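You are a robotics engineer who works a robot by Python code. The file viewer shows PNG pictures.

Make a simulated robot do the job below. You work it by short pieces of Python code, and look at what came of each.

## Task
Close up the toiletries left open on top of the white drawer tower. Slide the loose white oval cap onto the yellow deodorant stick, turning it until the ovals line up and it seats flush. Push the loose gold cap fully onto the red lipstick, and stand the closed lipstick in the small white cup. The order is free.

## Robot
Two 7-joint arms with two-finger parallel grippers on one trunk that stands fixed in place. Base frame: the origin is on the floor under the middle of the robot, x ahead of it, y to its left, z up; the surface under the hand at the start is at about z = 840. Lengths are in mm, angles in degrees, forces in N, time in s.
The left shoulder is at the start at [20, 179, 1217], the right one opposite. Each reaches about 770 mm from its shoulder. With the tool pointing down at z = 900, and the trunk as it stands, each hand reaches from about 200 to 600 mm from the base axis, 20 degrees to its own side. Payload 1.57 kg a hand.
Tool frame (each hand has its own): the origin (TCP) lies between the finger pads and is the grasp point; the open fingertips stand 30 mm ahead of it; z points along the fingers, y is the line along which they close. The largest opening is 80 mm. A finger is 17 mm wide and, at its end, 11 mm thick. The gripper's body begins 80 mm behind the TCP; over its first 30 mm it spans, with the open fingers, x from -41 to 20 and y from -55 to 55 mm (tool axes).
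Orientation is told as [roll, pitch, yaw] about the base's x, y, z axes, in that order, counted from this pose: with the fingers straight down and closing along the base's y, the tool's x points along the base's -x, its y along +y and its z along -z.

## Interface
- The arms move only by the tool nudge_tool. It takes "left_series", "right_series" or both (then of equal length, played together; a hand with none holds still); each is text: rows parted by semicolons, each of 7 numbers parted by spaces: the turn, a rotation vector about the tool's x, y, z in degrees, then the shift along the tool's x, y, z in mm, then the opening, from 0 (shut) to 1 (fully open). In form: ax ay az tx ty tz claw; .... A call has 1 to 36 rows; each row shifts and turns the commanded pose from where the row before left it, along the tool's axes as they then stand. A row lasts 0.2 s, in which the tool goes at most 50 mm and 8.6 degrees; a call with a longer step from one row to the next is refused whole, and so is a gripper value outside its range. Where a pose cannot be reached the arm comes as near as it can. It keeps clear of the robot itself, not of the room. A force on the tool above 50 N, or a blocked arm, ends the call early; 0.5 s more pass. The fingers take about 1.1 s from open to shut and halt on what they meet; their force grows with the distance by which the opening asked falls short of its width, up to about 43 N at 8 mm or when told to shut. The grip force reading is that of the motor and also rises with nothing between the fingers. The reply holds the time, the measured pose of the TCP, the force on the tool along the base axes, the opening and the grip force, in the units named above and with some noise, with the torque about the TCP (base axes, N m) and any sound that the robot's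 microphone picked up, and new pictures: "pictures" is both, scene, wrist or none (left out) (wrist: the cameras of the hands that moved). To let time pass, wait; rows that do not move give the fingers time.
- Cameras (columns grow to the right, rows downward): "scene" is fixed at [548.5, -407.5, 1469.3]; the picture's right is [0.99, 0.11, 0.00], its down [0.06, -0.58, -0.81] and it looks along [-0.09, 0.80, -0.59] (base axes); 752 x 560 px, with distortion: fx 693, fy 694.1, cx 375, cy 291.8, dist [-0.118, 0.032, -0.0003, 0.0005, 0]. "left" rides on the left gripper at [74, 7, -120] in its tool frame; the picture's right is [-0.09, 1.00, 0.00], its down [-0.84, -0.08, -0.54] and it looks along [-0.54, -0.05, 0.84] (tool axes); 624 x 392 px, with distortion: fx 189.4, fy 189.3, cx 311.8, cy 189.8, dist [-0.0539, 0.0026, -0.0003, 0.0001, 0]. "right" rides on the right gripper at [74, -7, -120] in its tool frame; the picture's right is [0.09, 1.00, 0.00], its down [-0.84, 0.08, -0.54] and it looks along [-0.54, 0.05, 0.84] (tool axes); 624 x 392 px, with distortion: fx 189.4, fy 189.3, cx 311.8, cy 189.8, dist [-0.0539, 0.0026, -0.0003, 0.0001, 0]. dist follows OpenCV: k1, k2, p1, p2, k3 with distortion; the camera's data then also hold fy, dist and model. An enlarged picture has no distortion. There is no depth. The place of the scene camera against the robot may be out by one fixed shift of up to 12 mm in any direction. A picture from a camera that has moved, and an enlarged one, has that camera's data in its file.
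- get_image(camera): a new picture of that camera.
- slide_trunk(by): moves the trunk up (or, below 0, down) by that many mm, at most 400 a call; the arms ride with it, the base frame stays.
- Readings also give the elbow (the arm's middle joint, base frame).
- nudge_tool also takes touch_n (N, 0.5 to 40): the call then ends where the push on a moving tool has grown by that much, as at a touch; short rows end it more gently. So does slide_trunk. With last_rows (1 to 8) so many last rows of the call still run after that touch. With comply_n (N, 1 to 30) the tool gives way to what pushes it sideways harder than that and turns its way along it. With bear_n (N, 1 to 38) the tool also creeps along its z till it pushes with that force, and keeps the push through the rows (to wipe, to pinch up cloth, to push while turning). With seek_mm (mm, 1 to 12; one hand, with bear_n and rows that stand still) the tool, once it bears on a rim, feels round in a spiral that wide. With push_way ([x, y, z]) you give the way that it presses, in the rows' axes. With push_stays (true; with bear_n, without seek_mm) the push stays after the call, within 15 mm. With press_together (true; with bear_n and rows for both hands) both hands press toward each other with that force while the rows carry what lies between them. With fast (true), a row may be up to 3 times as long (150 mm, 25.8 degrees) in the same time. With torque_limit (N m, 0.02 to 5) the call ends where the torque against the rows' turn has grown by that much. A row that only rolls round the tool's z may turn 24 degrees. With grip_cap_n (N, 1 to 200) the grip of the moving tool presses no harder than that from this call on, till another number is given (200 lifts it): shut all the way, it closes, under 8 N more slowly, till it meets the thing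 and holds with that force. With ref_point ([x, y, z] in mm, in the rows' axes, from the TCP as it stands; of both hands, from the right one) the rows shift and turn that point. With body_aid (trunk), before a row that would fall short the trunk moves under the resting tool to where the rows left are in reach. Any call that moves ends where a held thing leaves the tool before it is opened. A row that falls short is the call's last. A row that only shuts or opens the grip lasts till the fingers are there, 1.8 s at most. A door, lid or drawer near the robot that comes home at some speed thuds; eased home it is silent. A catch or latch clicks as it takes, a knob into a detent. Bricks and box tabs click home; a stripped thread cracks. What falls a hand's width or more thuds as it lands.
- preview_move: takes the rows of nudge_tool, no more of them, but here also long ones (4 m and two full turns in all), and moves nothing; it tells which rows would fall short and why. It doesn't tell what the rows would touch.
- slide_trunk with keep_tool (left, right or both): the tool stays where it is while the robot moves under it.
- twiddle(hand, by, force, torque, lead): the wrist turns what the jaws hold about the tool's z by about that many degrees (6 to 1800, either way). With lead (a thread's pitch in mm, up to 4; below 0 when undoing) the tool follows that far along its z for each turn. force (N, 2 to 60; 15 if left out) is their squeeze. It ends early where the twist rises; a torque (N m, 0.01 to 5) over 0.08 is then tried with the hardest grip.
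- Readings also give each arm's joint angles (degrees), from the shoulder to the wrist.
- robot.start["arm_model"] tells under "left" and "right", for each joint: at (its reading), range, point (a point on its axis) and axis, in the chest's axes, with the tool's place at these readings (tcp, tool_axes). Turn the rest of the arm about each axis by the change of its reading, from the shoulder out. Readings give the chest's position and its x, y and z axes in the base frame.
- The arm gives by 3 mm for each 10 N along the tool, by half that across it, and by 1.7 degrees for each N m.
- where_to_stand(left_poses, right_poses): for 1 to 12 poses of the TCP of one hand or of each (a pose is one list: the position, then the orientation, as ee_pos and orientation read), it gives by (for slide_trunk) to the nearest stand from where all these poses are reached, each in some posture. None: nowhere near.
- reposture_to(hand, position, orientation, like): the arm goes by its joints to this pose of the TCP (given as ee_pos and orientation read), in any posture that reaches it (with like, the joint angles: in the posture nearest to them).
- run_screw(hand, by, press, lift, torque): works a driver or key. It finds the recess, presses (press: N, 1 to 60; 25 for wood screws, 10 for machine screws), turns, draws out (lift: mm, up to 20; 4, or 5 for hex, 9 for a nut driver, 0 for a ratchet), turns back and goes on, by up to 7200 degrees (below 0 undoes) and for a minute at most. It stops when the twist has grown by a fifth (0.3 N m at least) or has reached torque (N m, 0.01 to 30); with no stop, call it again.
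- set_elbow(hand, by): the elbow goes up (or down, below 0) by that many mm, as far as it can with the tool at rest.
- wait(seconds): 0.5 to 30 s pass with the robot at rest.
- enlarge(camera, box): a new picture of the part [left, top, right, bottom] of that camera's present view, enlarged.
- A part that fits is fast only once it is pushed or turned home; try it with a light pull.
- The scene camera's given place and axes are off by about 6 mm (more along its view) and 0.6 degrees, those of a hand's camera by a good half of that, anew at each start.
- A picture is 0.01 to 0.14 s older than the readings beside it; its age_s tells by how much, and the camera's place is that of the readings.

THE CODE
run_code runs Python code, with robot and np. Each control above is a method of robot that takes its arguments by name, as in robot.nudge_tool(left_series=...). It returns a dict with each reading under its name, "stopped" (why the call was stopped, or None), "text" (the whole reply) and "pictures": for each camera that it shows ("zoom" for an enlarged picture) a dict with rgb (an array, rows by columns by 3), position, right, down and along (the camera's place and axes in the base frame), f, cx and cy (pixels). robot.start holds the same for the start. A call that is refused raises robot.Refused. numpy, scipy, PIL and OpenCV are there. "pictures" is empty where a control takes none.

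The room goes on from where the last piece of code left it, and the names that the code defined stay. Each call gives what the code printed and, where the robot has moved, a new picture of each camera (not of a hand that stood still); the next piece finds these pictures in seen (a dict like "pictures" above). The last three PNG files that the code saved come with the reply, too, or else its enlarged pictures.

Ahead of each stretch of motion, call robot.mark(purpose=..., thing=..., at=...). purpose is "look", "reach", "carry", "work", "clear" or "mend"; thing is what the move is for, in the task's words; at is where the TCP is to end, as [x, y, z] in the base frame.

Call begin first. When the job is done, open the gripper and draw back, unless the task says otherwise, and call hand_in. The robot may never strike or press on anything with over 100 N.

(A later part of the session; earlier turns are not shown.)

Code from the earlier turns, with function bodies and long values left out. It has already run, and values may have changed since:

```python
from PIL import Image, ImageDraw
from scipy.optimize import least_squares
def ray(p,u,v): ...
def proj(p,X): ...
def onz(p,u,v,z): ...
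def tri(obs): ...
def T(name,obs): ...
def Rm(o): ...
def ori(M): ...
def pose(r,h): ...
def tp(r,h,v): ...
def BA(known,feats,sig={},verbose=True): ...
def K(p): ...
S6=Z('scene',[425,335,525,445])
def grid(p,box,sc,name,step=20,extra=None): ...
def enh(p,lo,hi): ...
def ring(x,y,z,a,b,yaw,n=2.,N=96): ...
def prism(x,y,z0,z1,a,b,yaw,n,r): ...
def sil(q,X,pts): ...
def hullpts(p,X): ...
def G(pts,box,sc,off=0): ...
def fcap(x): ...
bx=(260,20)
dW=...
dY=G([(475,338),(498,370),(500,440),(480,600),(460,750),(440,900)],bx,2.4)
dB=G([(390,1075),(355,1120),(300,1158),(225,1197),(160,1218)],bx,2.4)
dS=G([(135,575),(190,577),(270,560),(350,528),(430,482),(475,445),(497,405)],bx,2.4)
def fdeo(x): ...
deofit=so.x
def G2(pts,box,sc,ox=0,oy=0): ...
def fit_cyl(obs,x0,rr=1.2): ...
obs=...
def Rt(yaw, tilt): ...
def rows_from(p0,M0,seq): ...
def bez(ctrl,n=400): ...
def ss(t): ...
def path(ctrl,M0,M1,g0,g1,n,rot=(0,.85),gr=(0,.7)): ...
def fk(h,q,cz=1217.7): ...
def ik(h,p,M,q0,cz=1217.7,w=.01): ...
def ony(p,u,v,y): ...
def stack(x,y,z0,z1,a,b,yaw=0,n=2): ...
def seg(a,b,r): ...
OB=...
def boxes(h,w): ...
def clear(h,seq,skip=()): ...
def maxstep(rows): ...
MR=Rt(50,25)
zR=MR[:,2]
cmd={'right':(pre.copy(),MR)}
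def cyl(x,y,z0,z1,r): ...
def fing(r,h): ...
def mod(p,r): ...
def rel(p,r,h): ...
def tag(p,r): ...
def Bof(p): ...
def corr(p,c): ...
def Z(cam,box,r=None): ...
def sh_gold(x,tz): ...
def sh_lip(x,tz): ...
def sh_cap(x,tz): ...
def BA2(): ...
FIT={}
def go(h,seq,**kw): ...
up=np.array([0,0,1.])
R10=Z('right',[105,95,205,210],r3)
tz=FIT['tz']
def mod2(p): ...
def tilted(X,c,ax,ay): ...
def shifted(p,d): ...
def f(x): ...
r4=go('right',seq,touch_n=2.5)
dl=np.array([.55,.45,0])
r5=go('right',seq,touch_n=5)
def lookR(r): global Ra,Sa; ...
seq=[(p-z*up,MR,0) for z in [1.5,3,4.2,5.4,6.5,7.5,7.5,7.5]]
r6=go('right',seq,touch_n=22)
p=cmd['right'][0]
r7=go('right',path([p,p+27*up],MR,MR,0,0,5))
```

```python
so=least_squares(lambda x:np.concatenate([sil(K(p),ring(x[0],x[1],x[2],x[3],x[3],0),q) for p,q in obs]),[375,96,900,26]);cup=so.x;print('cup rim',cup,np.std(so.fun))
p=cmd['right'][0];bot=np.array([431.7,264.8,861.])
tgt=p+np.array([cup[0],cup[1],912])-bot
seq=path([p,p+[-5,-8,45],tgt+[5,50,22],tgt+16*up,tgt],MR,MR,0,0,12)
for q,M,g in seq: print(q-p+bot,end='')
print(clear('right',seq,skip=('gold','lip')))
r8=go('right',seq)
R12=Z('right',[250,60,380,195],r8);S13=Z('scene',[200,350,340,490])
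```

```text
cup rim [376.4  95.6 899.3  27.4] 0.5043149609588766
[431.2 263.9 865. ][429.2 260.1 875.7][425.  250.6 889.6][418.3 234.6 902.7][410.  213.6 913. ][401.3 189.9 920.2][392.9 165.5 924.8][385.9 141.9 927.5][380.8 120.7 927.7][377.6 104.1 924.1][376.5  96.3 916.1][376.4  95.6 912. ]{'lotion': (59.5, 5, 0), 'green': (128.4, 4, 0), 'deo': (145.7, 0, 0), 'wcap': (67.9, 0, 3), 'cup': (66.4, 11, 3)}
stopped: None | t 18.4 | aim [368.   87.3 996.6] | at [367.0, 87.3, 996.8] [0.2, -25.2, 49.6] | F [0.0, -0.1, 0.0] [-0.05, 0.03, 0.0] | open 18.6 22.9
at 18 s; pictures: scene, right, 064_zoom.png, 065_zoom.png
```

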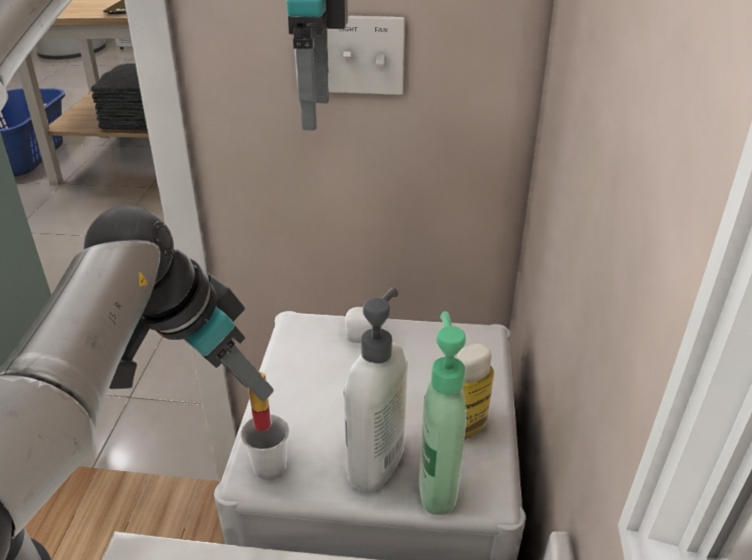

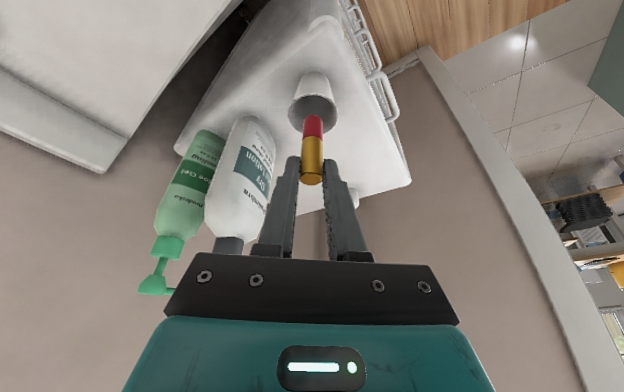

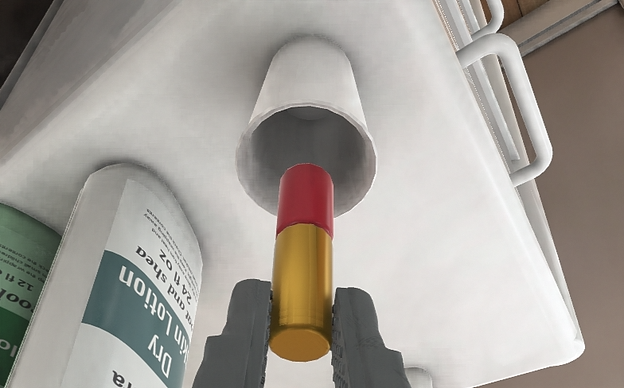

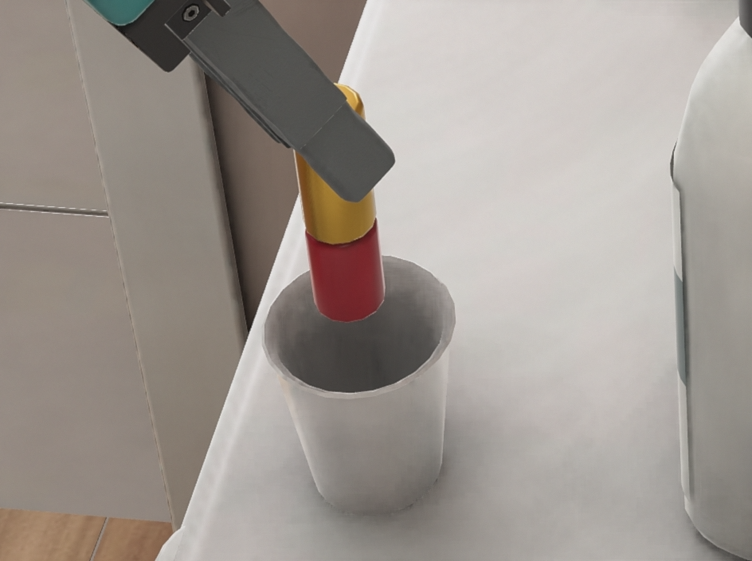

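```python
b=onz(K(S13),349,296,912.3);print(b,onz(K(R12),306.5,160,899.3),onz(K(R12),306,184,912.3))
dl=np.clip(np.array([cup[0]-b[0],cup[1]-b[1],0]),-2.5,2.5);print(dl)
p=cmd['right'][0]
seq=[(p+dl*min(1,(i+1)/3)-z*up,MR,0) for i,z in enumerate(list(range(5,60,5))+[58,60.5,62.5,64,65.5,67,68.5,70,71.5,73,74])]
r9=go('right',seq,touch_n=2.5)
R13=Z('right',[250,80,380,200],r9);S14=Z('scene',[210,380,330,490])
```

```text
[375.4  93.5 912.3] [374.4  96.1 899.3] [374.8  96.8 912.3]
[1.  2.1 0. ]
stopped: stopped in row 20 (right hand): the force on the tool changed by as much as was asked; the commanded pose now lies on the row's line, as far along as the tool got | t 22.9 | aim [369.   89.4 922.6] | at [368.1, 87.6, 929.3] [0.1, -25.2, 49.6] | F [0.7, 0.0, 0.6] [0.0, 0.02, -0.01] | open 18.6 22.4
    ["stopped in row 20 (right hand): the force on the tool changed by as much as was asked; the commanded pose now lies on the row's line, as far along as the tool got"]
at 23 s; pictures: scene, right, 068_zoom.png, 069_zoom.png
```

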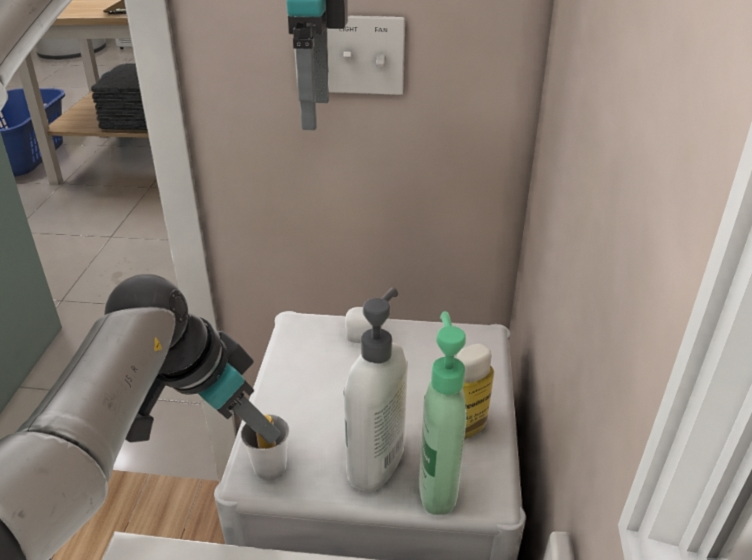

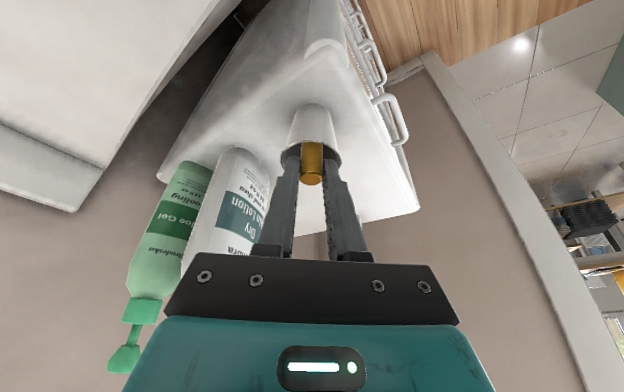

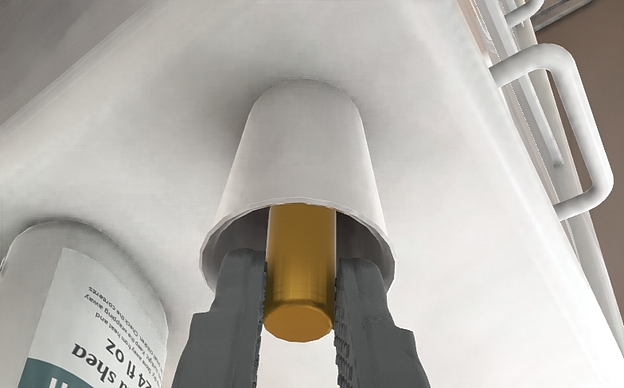

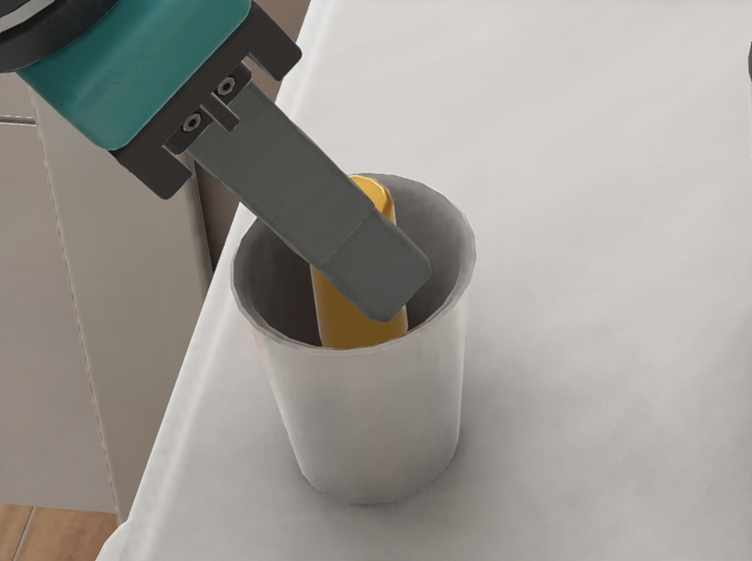

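```python
cmd['right']=(np.array(r9['right_ee_pos'],float),MR);p=cmd['right'][0]
end=np.array([325,25,1030.])
robot.mark(purpose='clear',thing='closed lipstick',at=end.tolist())
g=25/80
seq=[(p,MR,g)]+path([p,p+30*up,p-70*zR,end],MR,MR,g,.6,9,gr=(.35,1))
r10=go('right',seq)
R14=Z('right',[260,90,370,190],r10);S15=Z('scene',[210,380,330,490])
```

```text
stopped: None | t 25.4 | aim [ 325.   25. 1030.] | at [324.9, 27.2, 1029.4] [0.0, -25.2, 49.6] | F [-0.7, 1.0, 0.3] [-0.01, -0.02, -0.01] | open 48.4 0.0
at 25 s; pictures: scene, right, 072_zoom.png, 073_zoom.png
```

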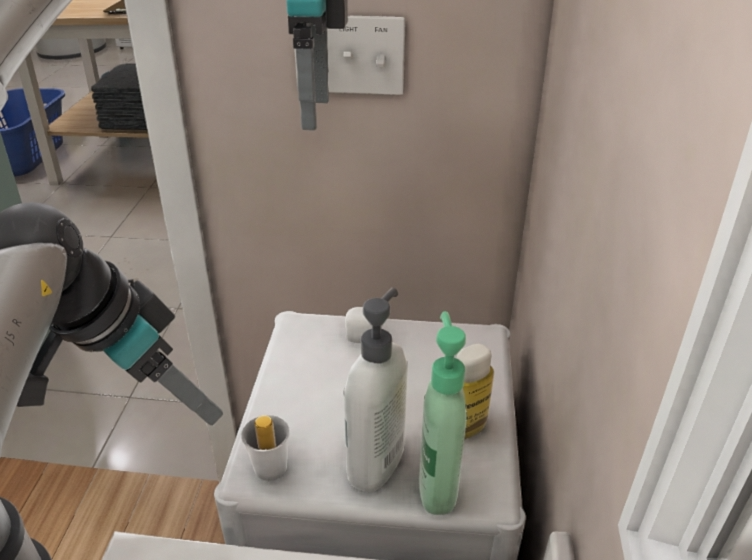

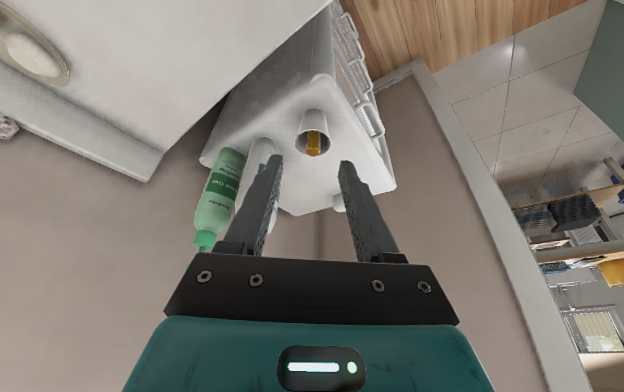

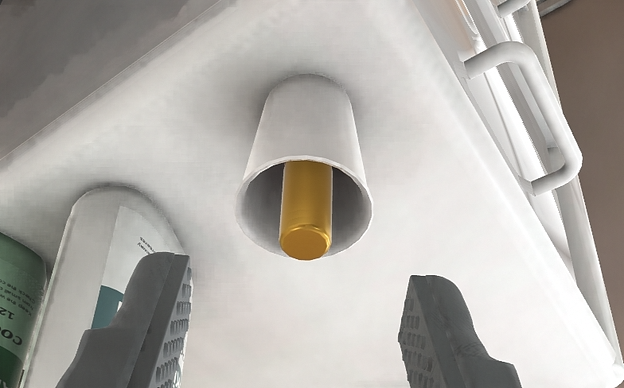

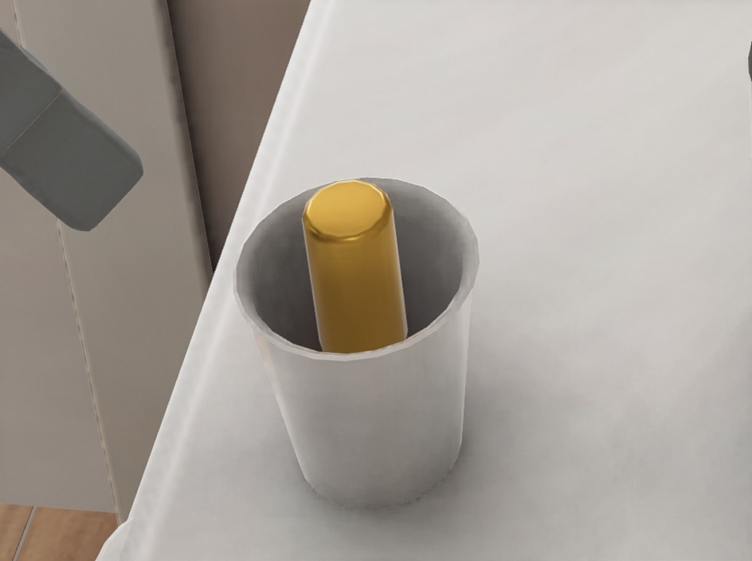

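```python
b10=(130,10)
wR=G2([(290,672),(230,755),(180,828),(170,860),(192,910),(260,968),(335,1015),(420,1038),(495,1048),(545,1040),(575,1020),(620,942),(660,872),(677,830),(660,785),(600,715),(520,662),(440,636),(365,628),(325,636)],b10,3)
yR=G2([(560,222),(470,338),(370,468),(290,575),(268,610),(273,642),(680,872),(720,858),(770,765),(850,625),(930,480)],b10,3)
bR=G2([(660,124),(710,98),(780,106),(855,133),(905,175),(945,240),(968,310)],b10,3)
q10=shifted(R10,np.array([-1.58,-2.78,1.27]))
def deoshapes(x):
    n=x[11]
    return (prism(x[0],x[1],x[2],x[3],x[4],x[5],x[6],n,x[7]),prism(x[0],x[1],855,x[2],x[9],x[10],x[6],n,.5),ring(x[0],x[1],840.5,x[9]-x[8],x[10]-x[8],x[6],n),ring(x[0],x[1],x[2]-.5,x[9],x[10],x[6],n))
def fdeo(x):
    X,Y,B,S=deoshapes(x);q=K(S6)
    return np.concatenate([sil(q,X,dW),sil(q,Y,dY),sil(q,B,dB),sil(q,S,dS),sil(q10,X,wR),sil(q10,Y,yR),sil(q10,B,bR)])
so=least_squares(fdeo,[*deofit,26,18,2.9]);deo=so.x;print('x y sh top a b yaw r taper A B n',deo.round(2).tolist(),np.std(so.fun))
a,b=[onz(K(S6),*p,905) for p in G([(270,688),(414,617)],bx,2.4)];print('line yaw',np.degrees(np.arctan2(*(b-a)[[1,0]])))
for n in ('gold','lip'): OB.pop(n)
for tilt in (18,22,26,30):
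    Ma=Rt(-90,tilt);Mb=Rt(deo[6]-90,tilt)
    tg=[(np.array(t)-18*M[:,2],M,.85) for t,M in [([459,349,930],Ma),([459,349,860],Ma),([500,320,1000],Ma),([deo[0],deo[1],1000],Mb),([deo[0],deo[1],945],Mb)]]
    q=np.array([70,57,-60,60,96,-90,-90.]);print(tilt,clear('left',tg,skip=('wcap','deo')))
    for p,M,g in tg:
        q,e=ik('left',p,M,q);print('  ',q,round(e,1),fk('left',q)[2][[3,5]].round().tolist())
```

```text
x y sh top a b yaw r taper A B n [605.71, 182.7, 931.94, 959.94, 21.62, 14.62, 37.17, 0.0, 1.38, 27.21, 18.5, 2.8] 0.6330309732690527
line yaw 38.88065304307004
18 {'lotion': (29.3, 4, 8), 'green': (22.4, 4, 0), 'cup': (176.4, 4, 7)}
   [ 65.7  57.  -63.1  63.9  93.7 -88.5 -86.5] 0.0 [[189.0, 410.0, 1155.0], [459.0, 419.0, 1147.0]]
   [ 59.3  53.  -64.4  56.7  93.  -80.7 -92.1] 0.0 [[195.0, 396.0, 1128.0], [459.0, 419.0, 1077.0]]
   [ 77.7  47.9 -63.9  54.2  91.4 -97.3 -84.3] 0.0 [[232.0, 378.0, 1184.0], [500.0, 390.0, 1217.0]]
   [ 82.6  23.8 -67.1  39.4  81.7 -83.3 -39.8] 0.0 [[296.0, 273.0, 1193.0], [563.0, 239.0, 1217.0]]
   [ 77.4  22.7 -67.5  36.9  81.1 -77.5 -42.3] 0.0 [[294.0, 267.0, 1168.0], [563.0, 239.0, 1162.0]]
22 {'lotion': (29.5, 4, 8), 'green': (28.4, 4, 0), 'cup': (175.7, 4, 7)}
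   [ 65.   56.5 -61.8  60.   96.9 -89.1 -90.1] 0.0 [[190.0, 408.0, 1153.0], [459.0, 434.0, 1141.0]]
   [ 58.9  51.9 -62.9  51.9  96.4 -81.9 -96.6] 0.0 [[197.0, 393.0, 1126.0], [459.0, 434.0, 1071.0]]
   [ 77.3  47.6 -62.8  50.6  94.2 -97.5 -87.3] 0.0 [[233.0, 377.0, 1183.0], [500.0, 405.0, 1211.0]]
   [ 80.4  27.6 -65.4  45.2  83.3 -80.6 -38.7] 0.0 [[288.0, 291.0, 1184.0], [554.0, 251.0, 1211.0]]
   [ 75.2  26.5 -65.9  42.7  82.7 -74.8 -41.5] 0.0 [[286.0, 286.0, 1159.0], [554.0, 251.0, 1156.0]]
26 {'lotion': (29.8, 4, 8), 'green': (34.6, 4, 0), 'cup': (175.1, 4, 7)}
   [ 64.3  55.6 -60.4  55.7  99.8 -90.1 -93.8] 0.0 [[193.0, 406.0, 1150.0], [459.0, 449.0, 1135.0]]
   [  58.7   50.4  -61.3   46.2   99.4  -83.6 -101.4] 0.0 [[202.0, 388.0, 1123.0], [459.0, 449.0, 1065.0]]
   [ 76.9  46.9 -61.7  46.4  96.8 -98.  -90.4] 0.0 [[234.0, 375.0, 1181.0], [500.0, 420.0, 1205.0]]
   [ 78.1  30.7 -63.6  49.7  84.9 -77.8 -38.3] 0.0 [[280.0, 306.0, 1176.0], [545.0, 262.0, 1205.0]]
   [ 72.9  29.5 -64.1  47.1  84.3 -72.1 -41.5] 0.0 [[278.0, 301.0, 1151.0], [545.0, 262.0, 1150.0]]
30 {'lotion': (30.2, 3, 8), 'green': (36.7, 4, 6), 'cup': (174.4, 4, 7)}
   [ 63.8  54.4 -59.   50.7 102.4 -91.6 -97.6] 0.0 [[196.0, 402.0, 1147.0], [459.0, 463.0, 1127.0]]
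   [  59.    48.1  -59.8   39.2  101.8  -86.  -106.7] 0.0 [[210.0, 380.0, 1120.0], [459.0, 463.0, 1057.0]]
   [ 76.6  45.9 -60.5  41.6  99.  -99.  -93.9] 0.0 [[238.0, 371.0, 1180.0], [500.0, 434.0, 1197.0]]
   [ 75.6  33.4 -61.5  53.5  86.4 -74.9 -38.5] 0.0 [[272.0, 319.0, 1167.0], [537.0, 273.0, 1197.0]]
   [ 70.4  32.1 -62.   50.5  86.  -69.3 -42.2] 0.0 [[269.0, 313.0, 1143.0], [537.0, 273.0, 1142.0]]
at 25 s; pictures: none, as the robot has not moved
```

```python
q0=np.array(r10['left_joint angles'],float)
cor=np.array([[x,y,z] for lo,hi in boxes('left',80) for x in (lo[0],hi[0]) for y in (lo[1],hi[1]) for z in (lo[2],hi[2]) if lo[2]>-200],float)
for tcp,yaw,tilt in [([385,340,1050],-65,5),([380,320,1050],-70,5),([370,310,1050],-70,5),([370,300,1040],-70,10),([360,290,1040],-70,10)]:
  for like in ([62,60,-45,90,88,-100,-40.],):
    q1,e=ik('left',np.array(tcp,float),Rt(yaw,tilt),np.array(like));ys=[];tc=[]
    for t in np.linspace(0,1,21):
        p,M,pts=fk('left',q0+(q1-q0)*t);H=p+cor@M.T;ys.append((H[:,1].max(),pts[5,1]+45,pts[3,1]+55));tc.append(p)
    tc=np.array(tc);print(tcp,q1,round(e,1),'max y',np.max(ys,0),'mid',tc[8],'minz',tc[:,2].min().round())
```

```text
[385, 340, 1050] [  61.1   69.5  -45.4  100.8   86.5 -104.7  -37.7] 0.0 max y [552.3 545.9 525.4] mid [ 305.1  483.3 1123.9] minz 1043.0
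[380, 320, 1050] [  61.2   68.5  -45.7  104.1   87.2 -105.1  -38.5] 0.0 max y [545.8 539.6 525.5] mid [ 303.9  476.  1120.2] minz 1042.0
[370, 310, 1050] [  60.5   69.4  -45.4  107.7   88.3 -104.7  -35.6] 0.0 max y [538.9 531.6 525.4] mid [ 303.3  469.2 1119.7] minz 1043.0
[370, 300, 1040] [ 57.1  71.6 -44.6 108.8  91.  -98.2 -36.3] 0.0 max y [534.8 528.3 525.5] mid [ 310.6  464.9 1118.9] minz 1037.0
[360, 290, 1040] [ 56.6  72.6 -44.6 112.3  91.7 -97.4 -33.5] 0.0 max y [528.3 520.7 525.5] mid [ 310.   458.7 1118.1] minz 1037.0
at 25 s; pictures: none, as the robot has not moved
```

```python
TL=24
Ma=Rt(-90.2,TL);za=Ma[:,2]
gL_=np.array([459.,349.,859.5])-19*za
print('lowest finger corner',(gL_+Ma@np.array([8.5,0,30]))[2])
robot.mark(purpose='reach',thing='white oval cap',at=gL_.tolist())
r11=robot.reposture_to(hand='left',position=[380,320,1050],orientation=[0,-6,-70],like=[63,69,-48,103,88,-103,-39])
print(r11['text'])
L5=Z('left',[240,90,390,220],r11)
```

```text
lowest finger corner 845.9937384997871
clock: 28.9
left_ee_pos: [380.8, 320.1, 1050.9]
left_orientation: [-0.2, -6.1, -70.0]
left_ft_force: [0.6, -1.4, 0.0]
left_torque: [0.0, -0.01, 0.0]
left_opening: 80.0
left_gripper_force: 0.1
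left_joint angles: [65.3, 70.3, -51.1, 103.7, 89.7, -102.3, -39.0]
left_elbow: [138.9, 443.9, 1183.5]
right_ee_pos: [324.4, 27.0, 1029.0]
right_orientation: [0.0, -25.1, 49.6]
right_ft_force: [-0.5, 0.4, 0.6]
right_torque: [0.01, 0.0, 0.0]
right_opening: 48.4
right_gripper_force: 0.1
right_joint angles: [85.6, 32.3, -85.2, 131.4, 69.6, -77.9, 50.5]
right_elbow: [282.1, -308.2, 1199.6]
trunk travel left (down, up): [-271.0, 299.0]
chest position: [0.2, -0.4, 1217.0]
chest axes: [[1.0, 0.0, -0.0001], [0.0, 1.0, 0.0], [0.0001, 0.0, 1.0]]
at 29 s; pictures: scene, left, 076_zoom.png
```

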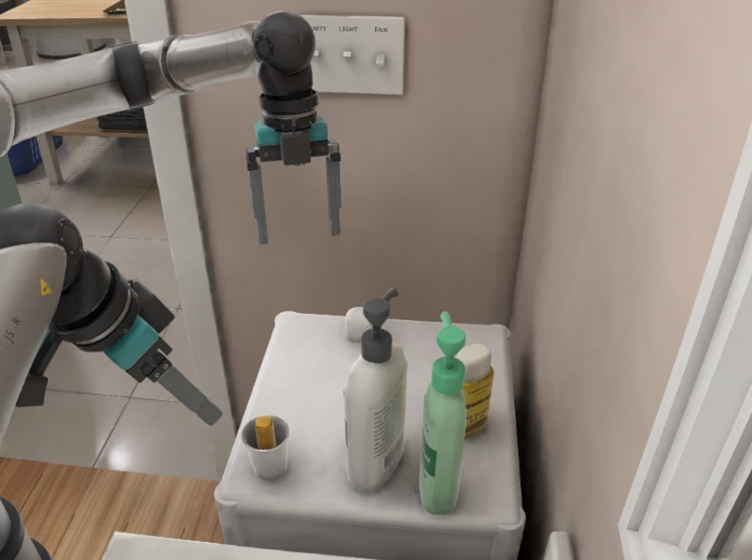

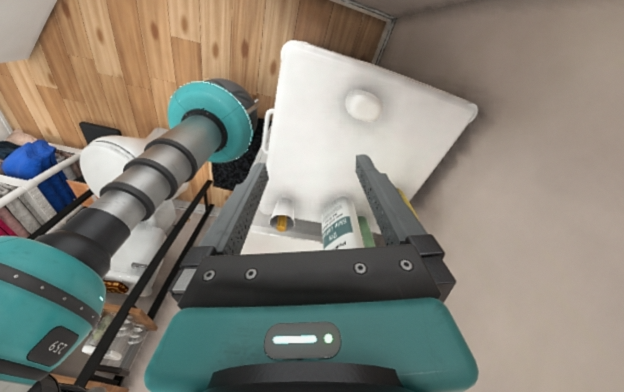

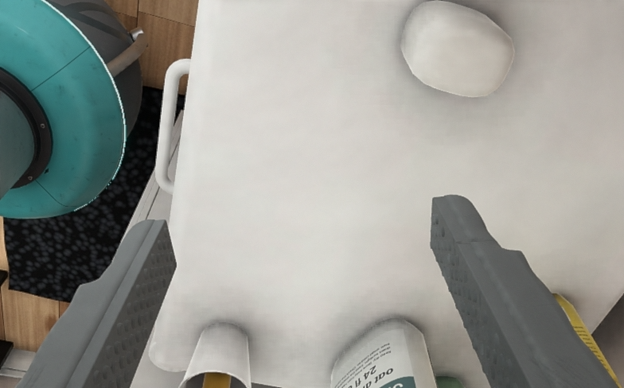

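```python
L6=Z('left',[315,72,410,137],r11)
cmd['left']=(np.array([380,320,1050.]),Rm([0,-6,-70]));p,M=cmd['left']
pre=gL_-42*za
seq=path([p,[430,360,1000],pre-45*za,pre],M,Ma,1,.9,9)
rows=rows_from(p,M,seq+[(gL_,Ma,.9)]);pv=robot.preview_move(left_series=rows)['text'];print(maxstep(rows),pv,clear('left',seq))
if pv.startswith('every'):
    r12=go('left',seq)
    L7=Z('left',[255,105,375,195],r12);S16=Z('scene',[300,255,420,365])
    w=FIT['wcap'];X=prism(w[0],w[1],tz,tz+w[2],*w[3:8])
    grid(enh(L7,60,240),(100,40,520,340),3,'a.png',extra=[(hullpts(L7,X),'blue')]+fing(r12,'left'));grid(S16,(180,100,580,500),2.5,'b.png',extra=[(hullpts(S16,X),'blue')]+fing(r12,'left'))
```

```text
(10, np.float64(5.2), np.float64(42.0)) every row is in reach {'lotion': (176.5, 0, 0), 'green': (231.3, 0, 0), 'deo': (177.5, 8, 3), 'wcap': (10.3, 8, 6), 'cup': (211.6, 0, 6)}
stopped: None | t 31.0 | aim [459.1 373.8 915.2] | at [458.5, 374.4, 915.7] [-0.4, -24.0, -89.8] | F [0.3, -0.9, 0.1] [0.01, -0.01, -0.01] | open 72.1 0.0
at 31 s; pictures: scene, left, a.png, b.png
```

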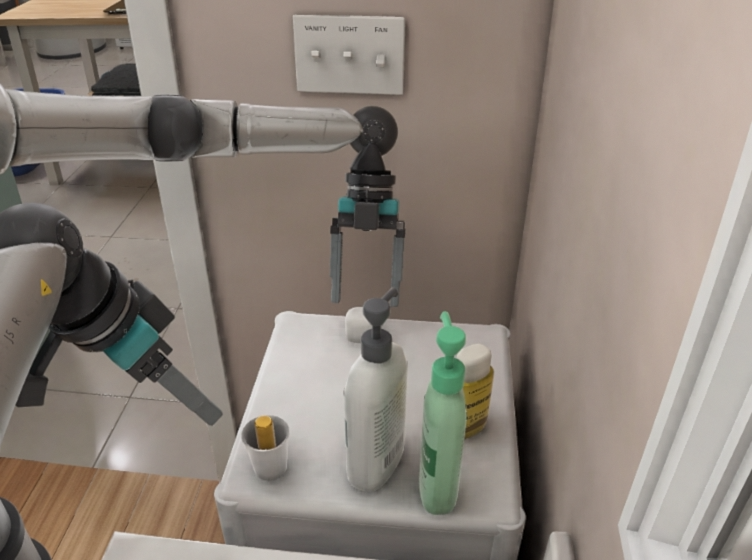

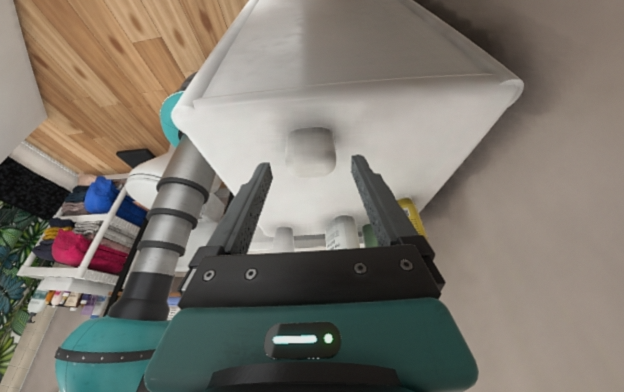

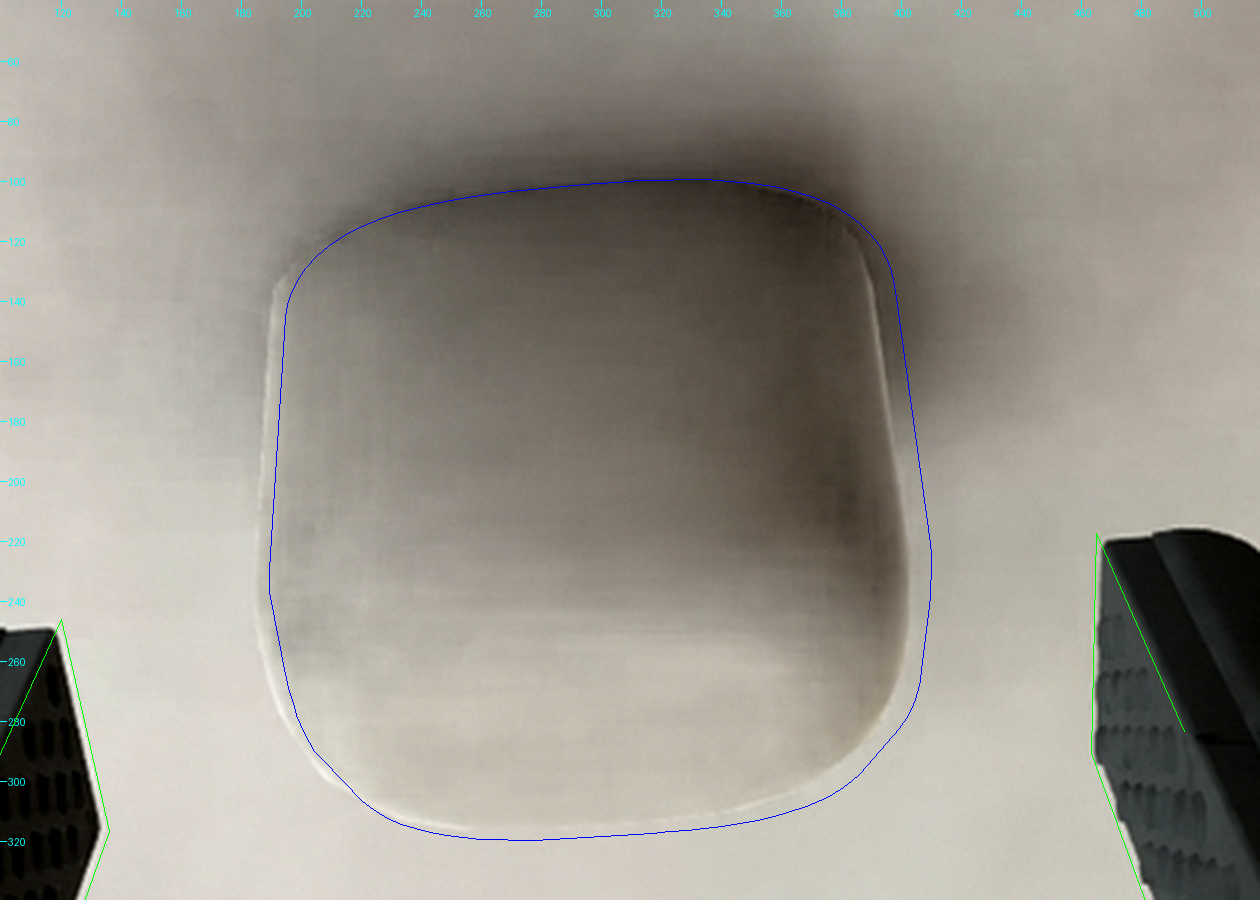

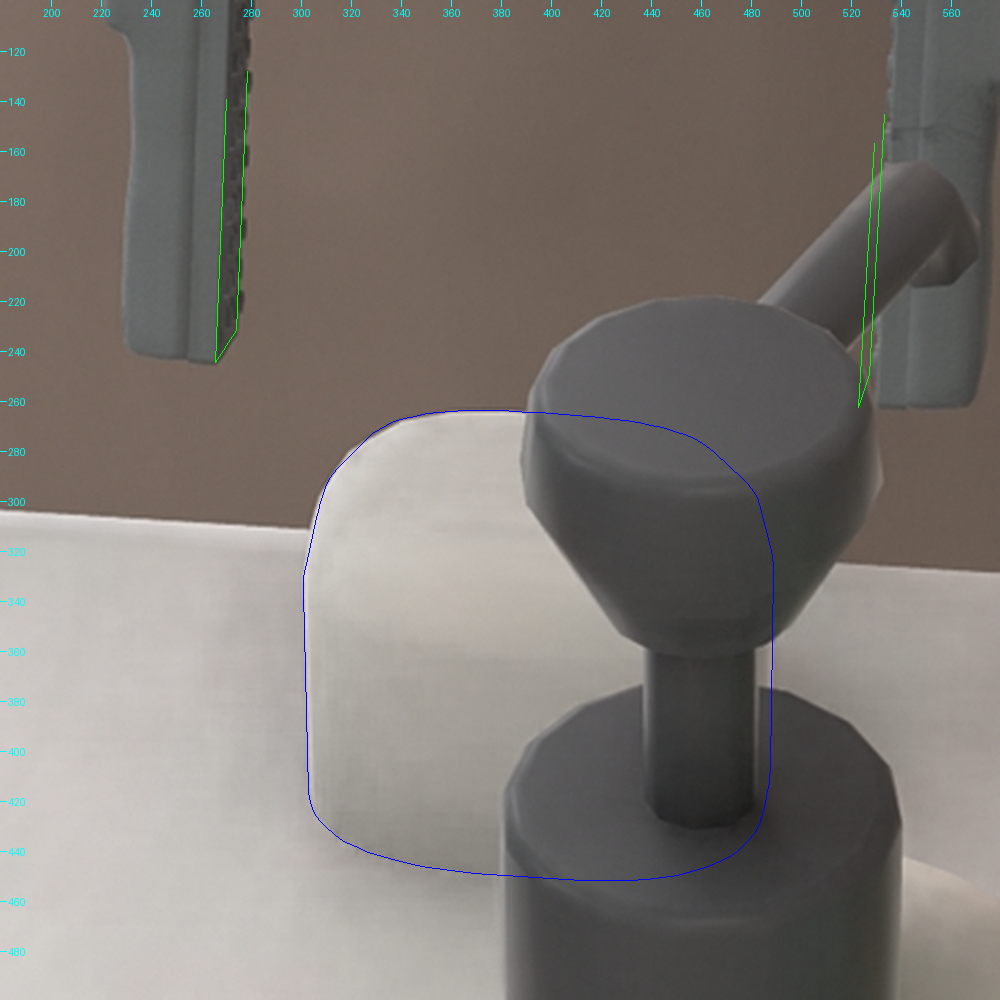

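```python
gL2=gL_+np.array([-.6,-.3,0])
seq=path([cmd['left'][0],gL2],Ma,Ma,.9,.9,5)+[(gL2,Ma,.9),(gL2,Ma,0.)]
r13=go('left',seq,grip_cap_n=27)
L8=Z('left',[260,115,370,200],r13);S17=Z('scene',[300,255,420,365])
```

```text
stopped: None | t 33.7 | aim [458.4 356.4 876.9] | at [459.0, 356.3, 875.8] [-0.3, -23.9, -90.3] | F [0.4, -0.1, 0.5] [0.02, 0.02, 0.01] | open 51.3 23.9
at 34 s; pictures: scene, left, 085_zoom.png, 086_zoom.png
```

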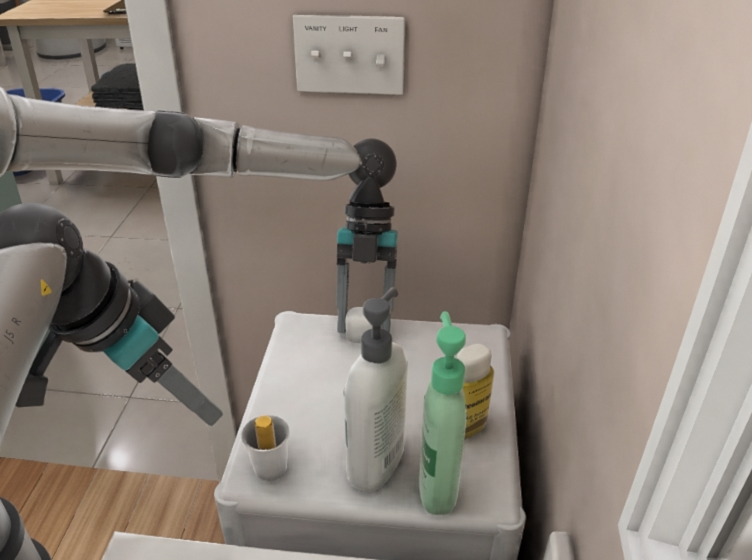

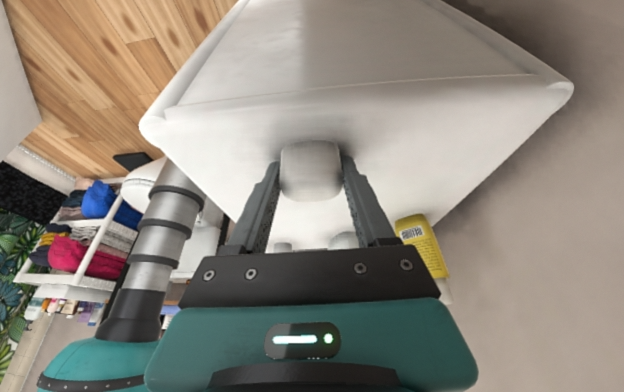

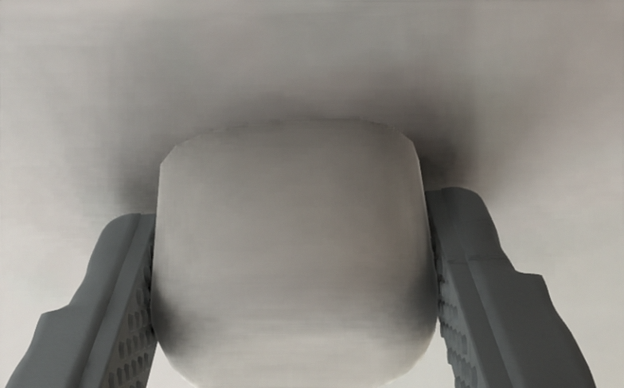

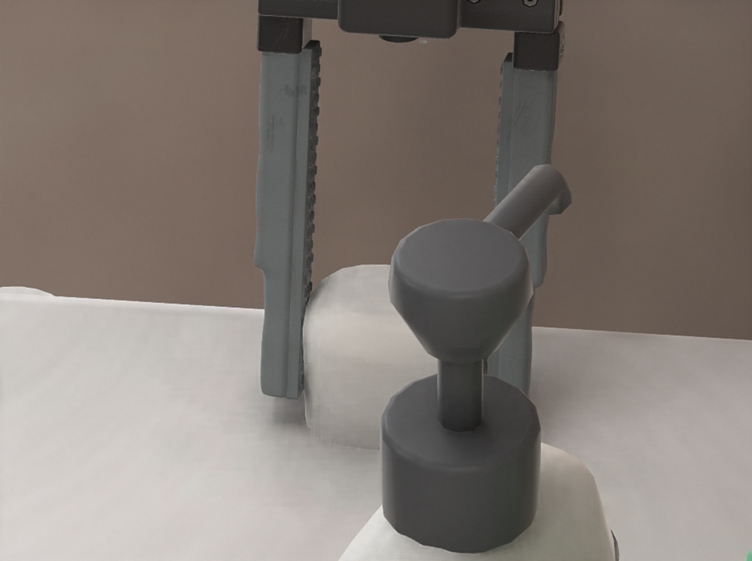

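```python
L9=Z('left',[385,205,470,310],r13)
p,M=cmd['left'];mouthT=Ma.T@(np.array([458.4,349.0,841.2])-p)
Mb=Rt(38.6-90,TL)
tgt=np.array([605.5,183.5,984])-Mb@mouthT
seq=path([p,p+[5,0,90],tgt+[-35,75,15],tgt+14*up,tgt],Ma,Mb,0,0,15,rot=(.12,.8))
for q,N,g in seq: print(q+N@mouthT,end='')
rows=rows_from(p,M,seq+[(tgt-65*up,Mb,0)]);pv=robot.preview_move(left_series=rows)['text'];cl=clear('left',[(a,b,.65) for a,b,c in seq],skip=('wcap',));print(pv,cl)
if pv.startswith('every') and min(v[0] for v in cl.values())>20:
    robot.mark(purpose='carry',thing='white oval cap',at=(tgt-52*up).tolist())
    r14=go('left',seq)
    L10=Z('left',[255,70,375,205],r14);L11=Z('left',[260,92,364,157],r14);S18=Z('scene',[425,295,535,405])
```

```text
[458.6 349.  845.1][459.7 348.6 855.9][462.5 346.9 872.5][468.4 342.8 893.1][478.4 334.9 915.4][492.7 322.6 936.7][510.4 306.4 954.9][529.7 287.4 969.2][548.9 266.9 979.9][566.2 245.9 987.6][580.9 225.6 992.6][592.5 207.4 994.4][600.8 192.8 992.9][605.  184.5 987.7][605.5 183.5 984. ]every row is in reach {'lotion': (37.6, 14, 0), 'green': (42.9, 14, 6), 'deo': (25.4, 14, 3), 'cup': (196.9, 7, 6)}
stopped: None | t 37.1 | aim [ 600.9  189.3 1019.7] | at [599.8, 189.4, 1018.8] [0.3, -24.1, -51.5] | F [0.0, 0.4, 0.2] [0.0, 0.02, -0.01] | open 51.3 24.6
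at 37 s; pictures: scene, left, 091_zoom.png, 092_zoom.png, 093_zoom.png
```

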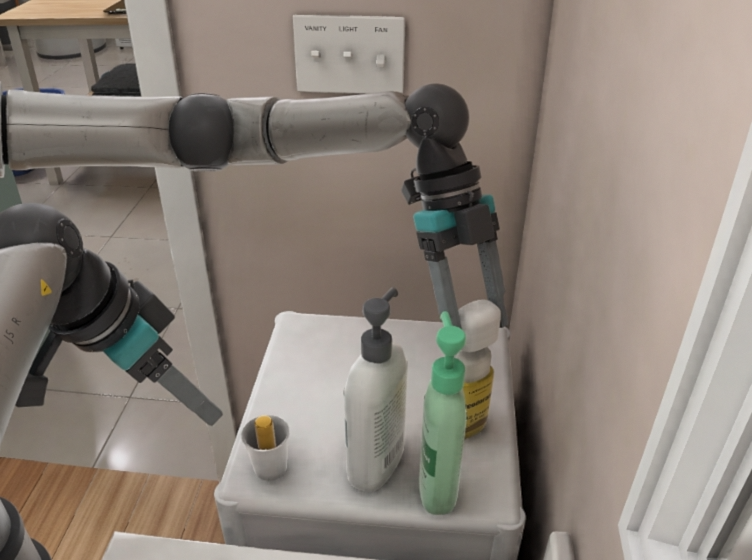

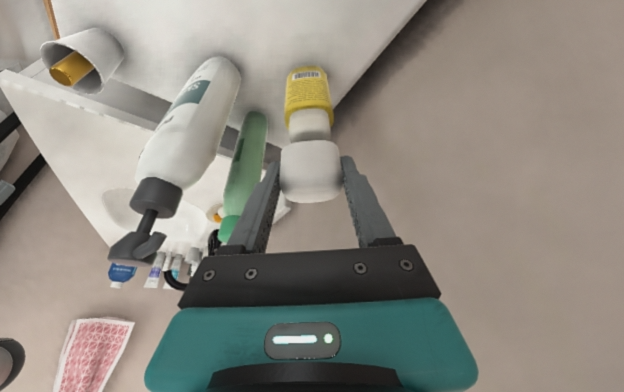

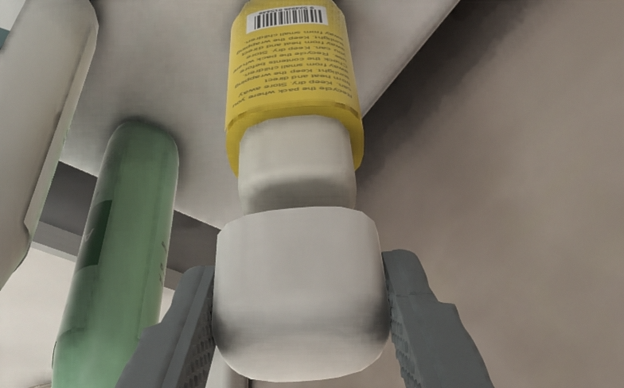

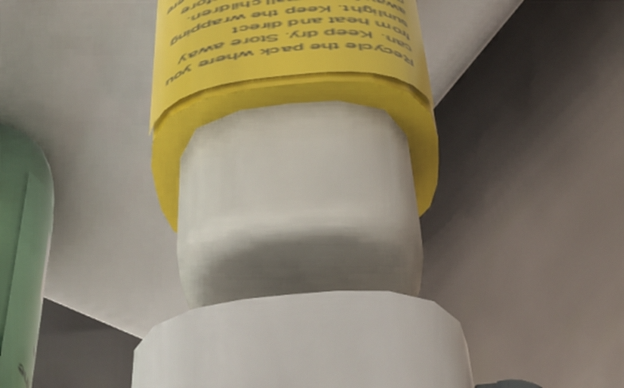

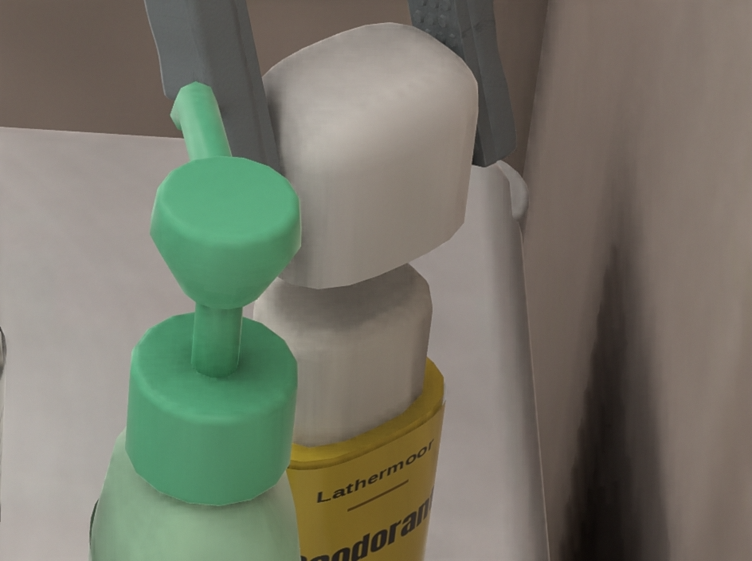

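```python
L12=Z('left',[259,138,363,205],r14);L13=Z('left',[256,60,360,125],r14)
a=grid(L13,(130,10,490,388),3,'a.png');b=grid(L11,(115,50,495,330),3,'a.png')
im=Image.new('RGB',(b.width,a.height//2+b.height));im.paste(a,(0,0));im.paste(b,(0,a.height//2));im.save('a.png');print(a.height//2)
grid(enh(L12,40,200),(110,0,520,388),3,'b.png');grid(enh(S18,40,200),(240,10,500,310),4,'c.png');
```

```text
567
at 37 s; pictures: a.png, b.png, c.png
```

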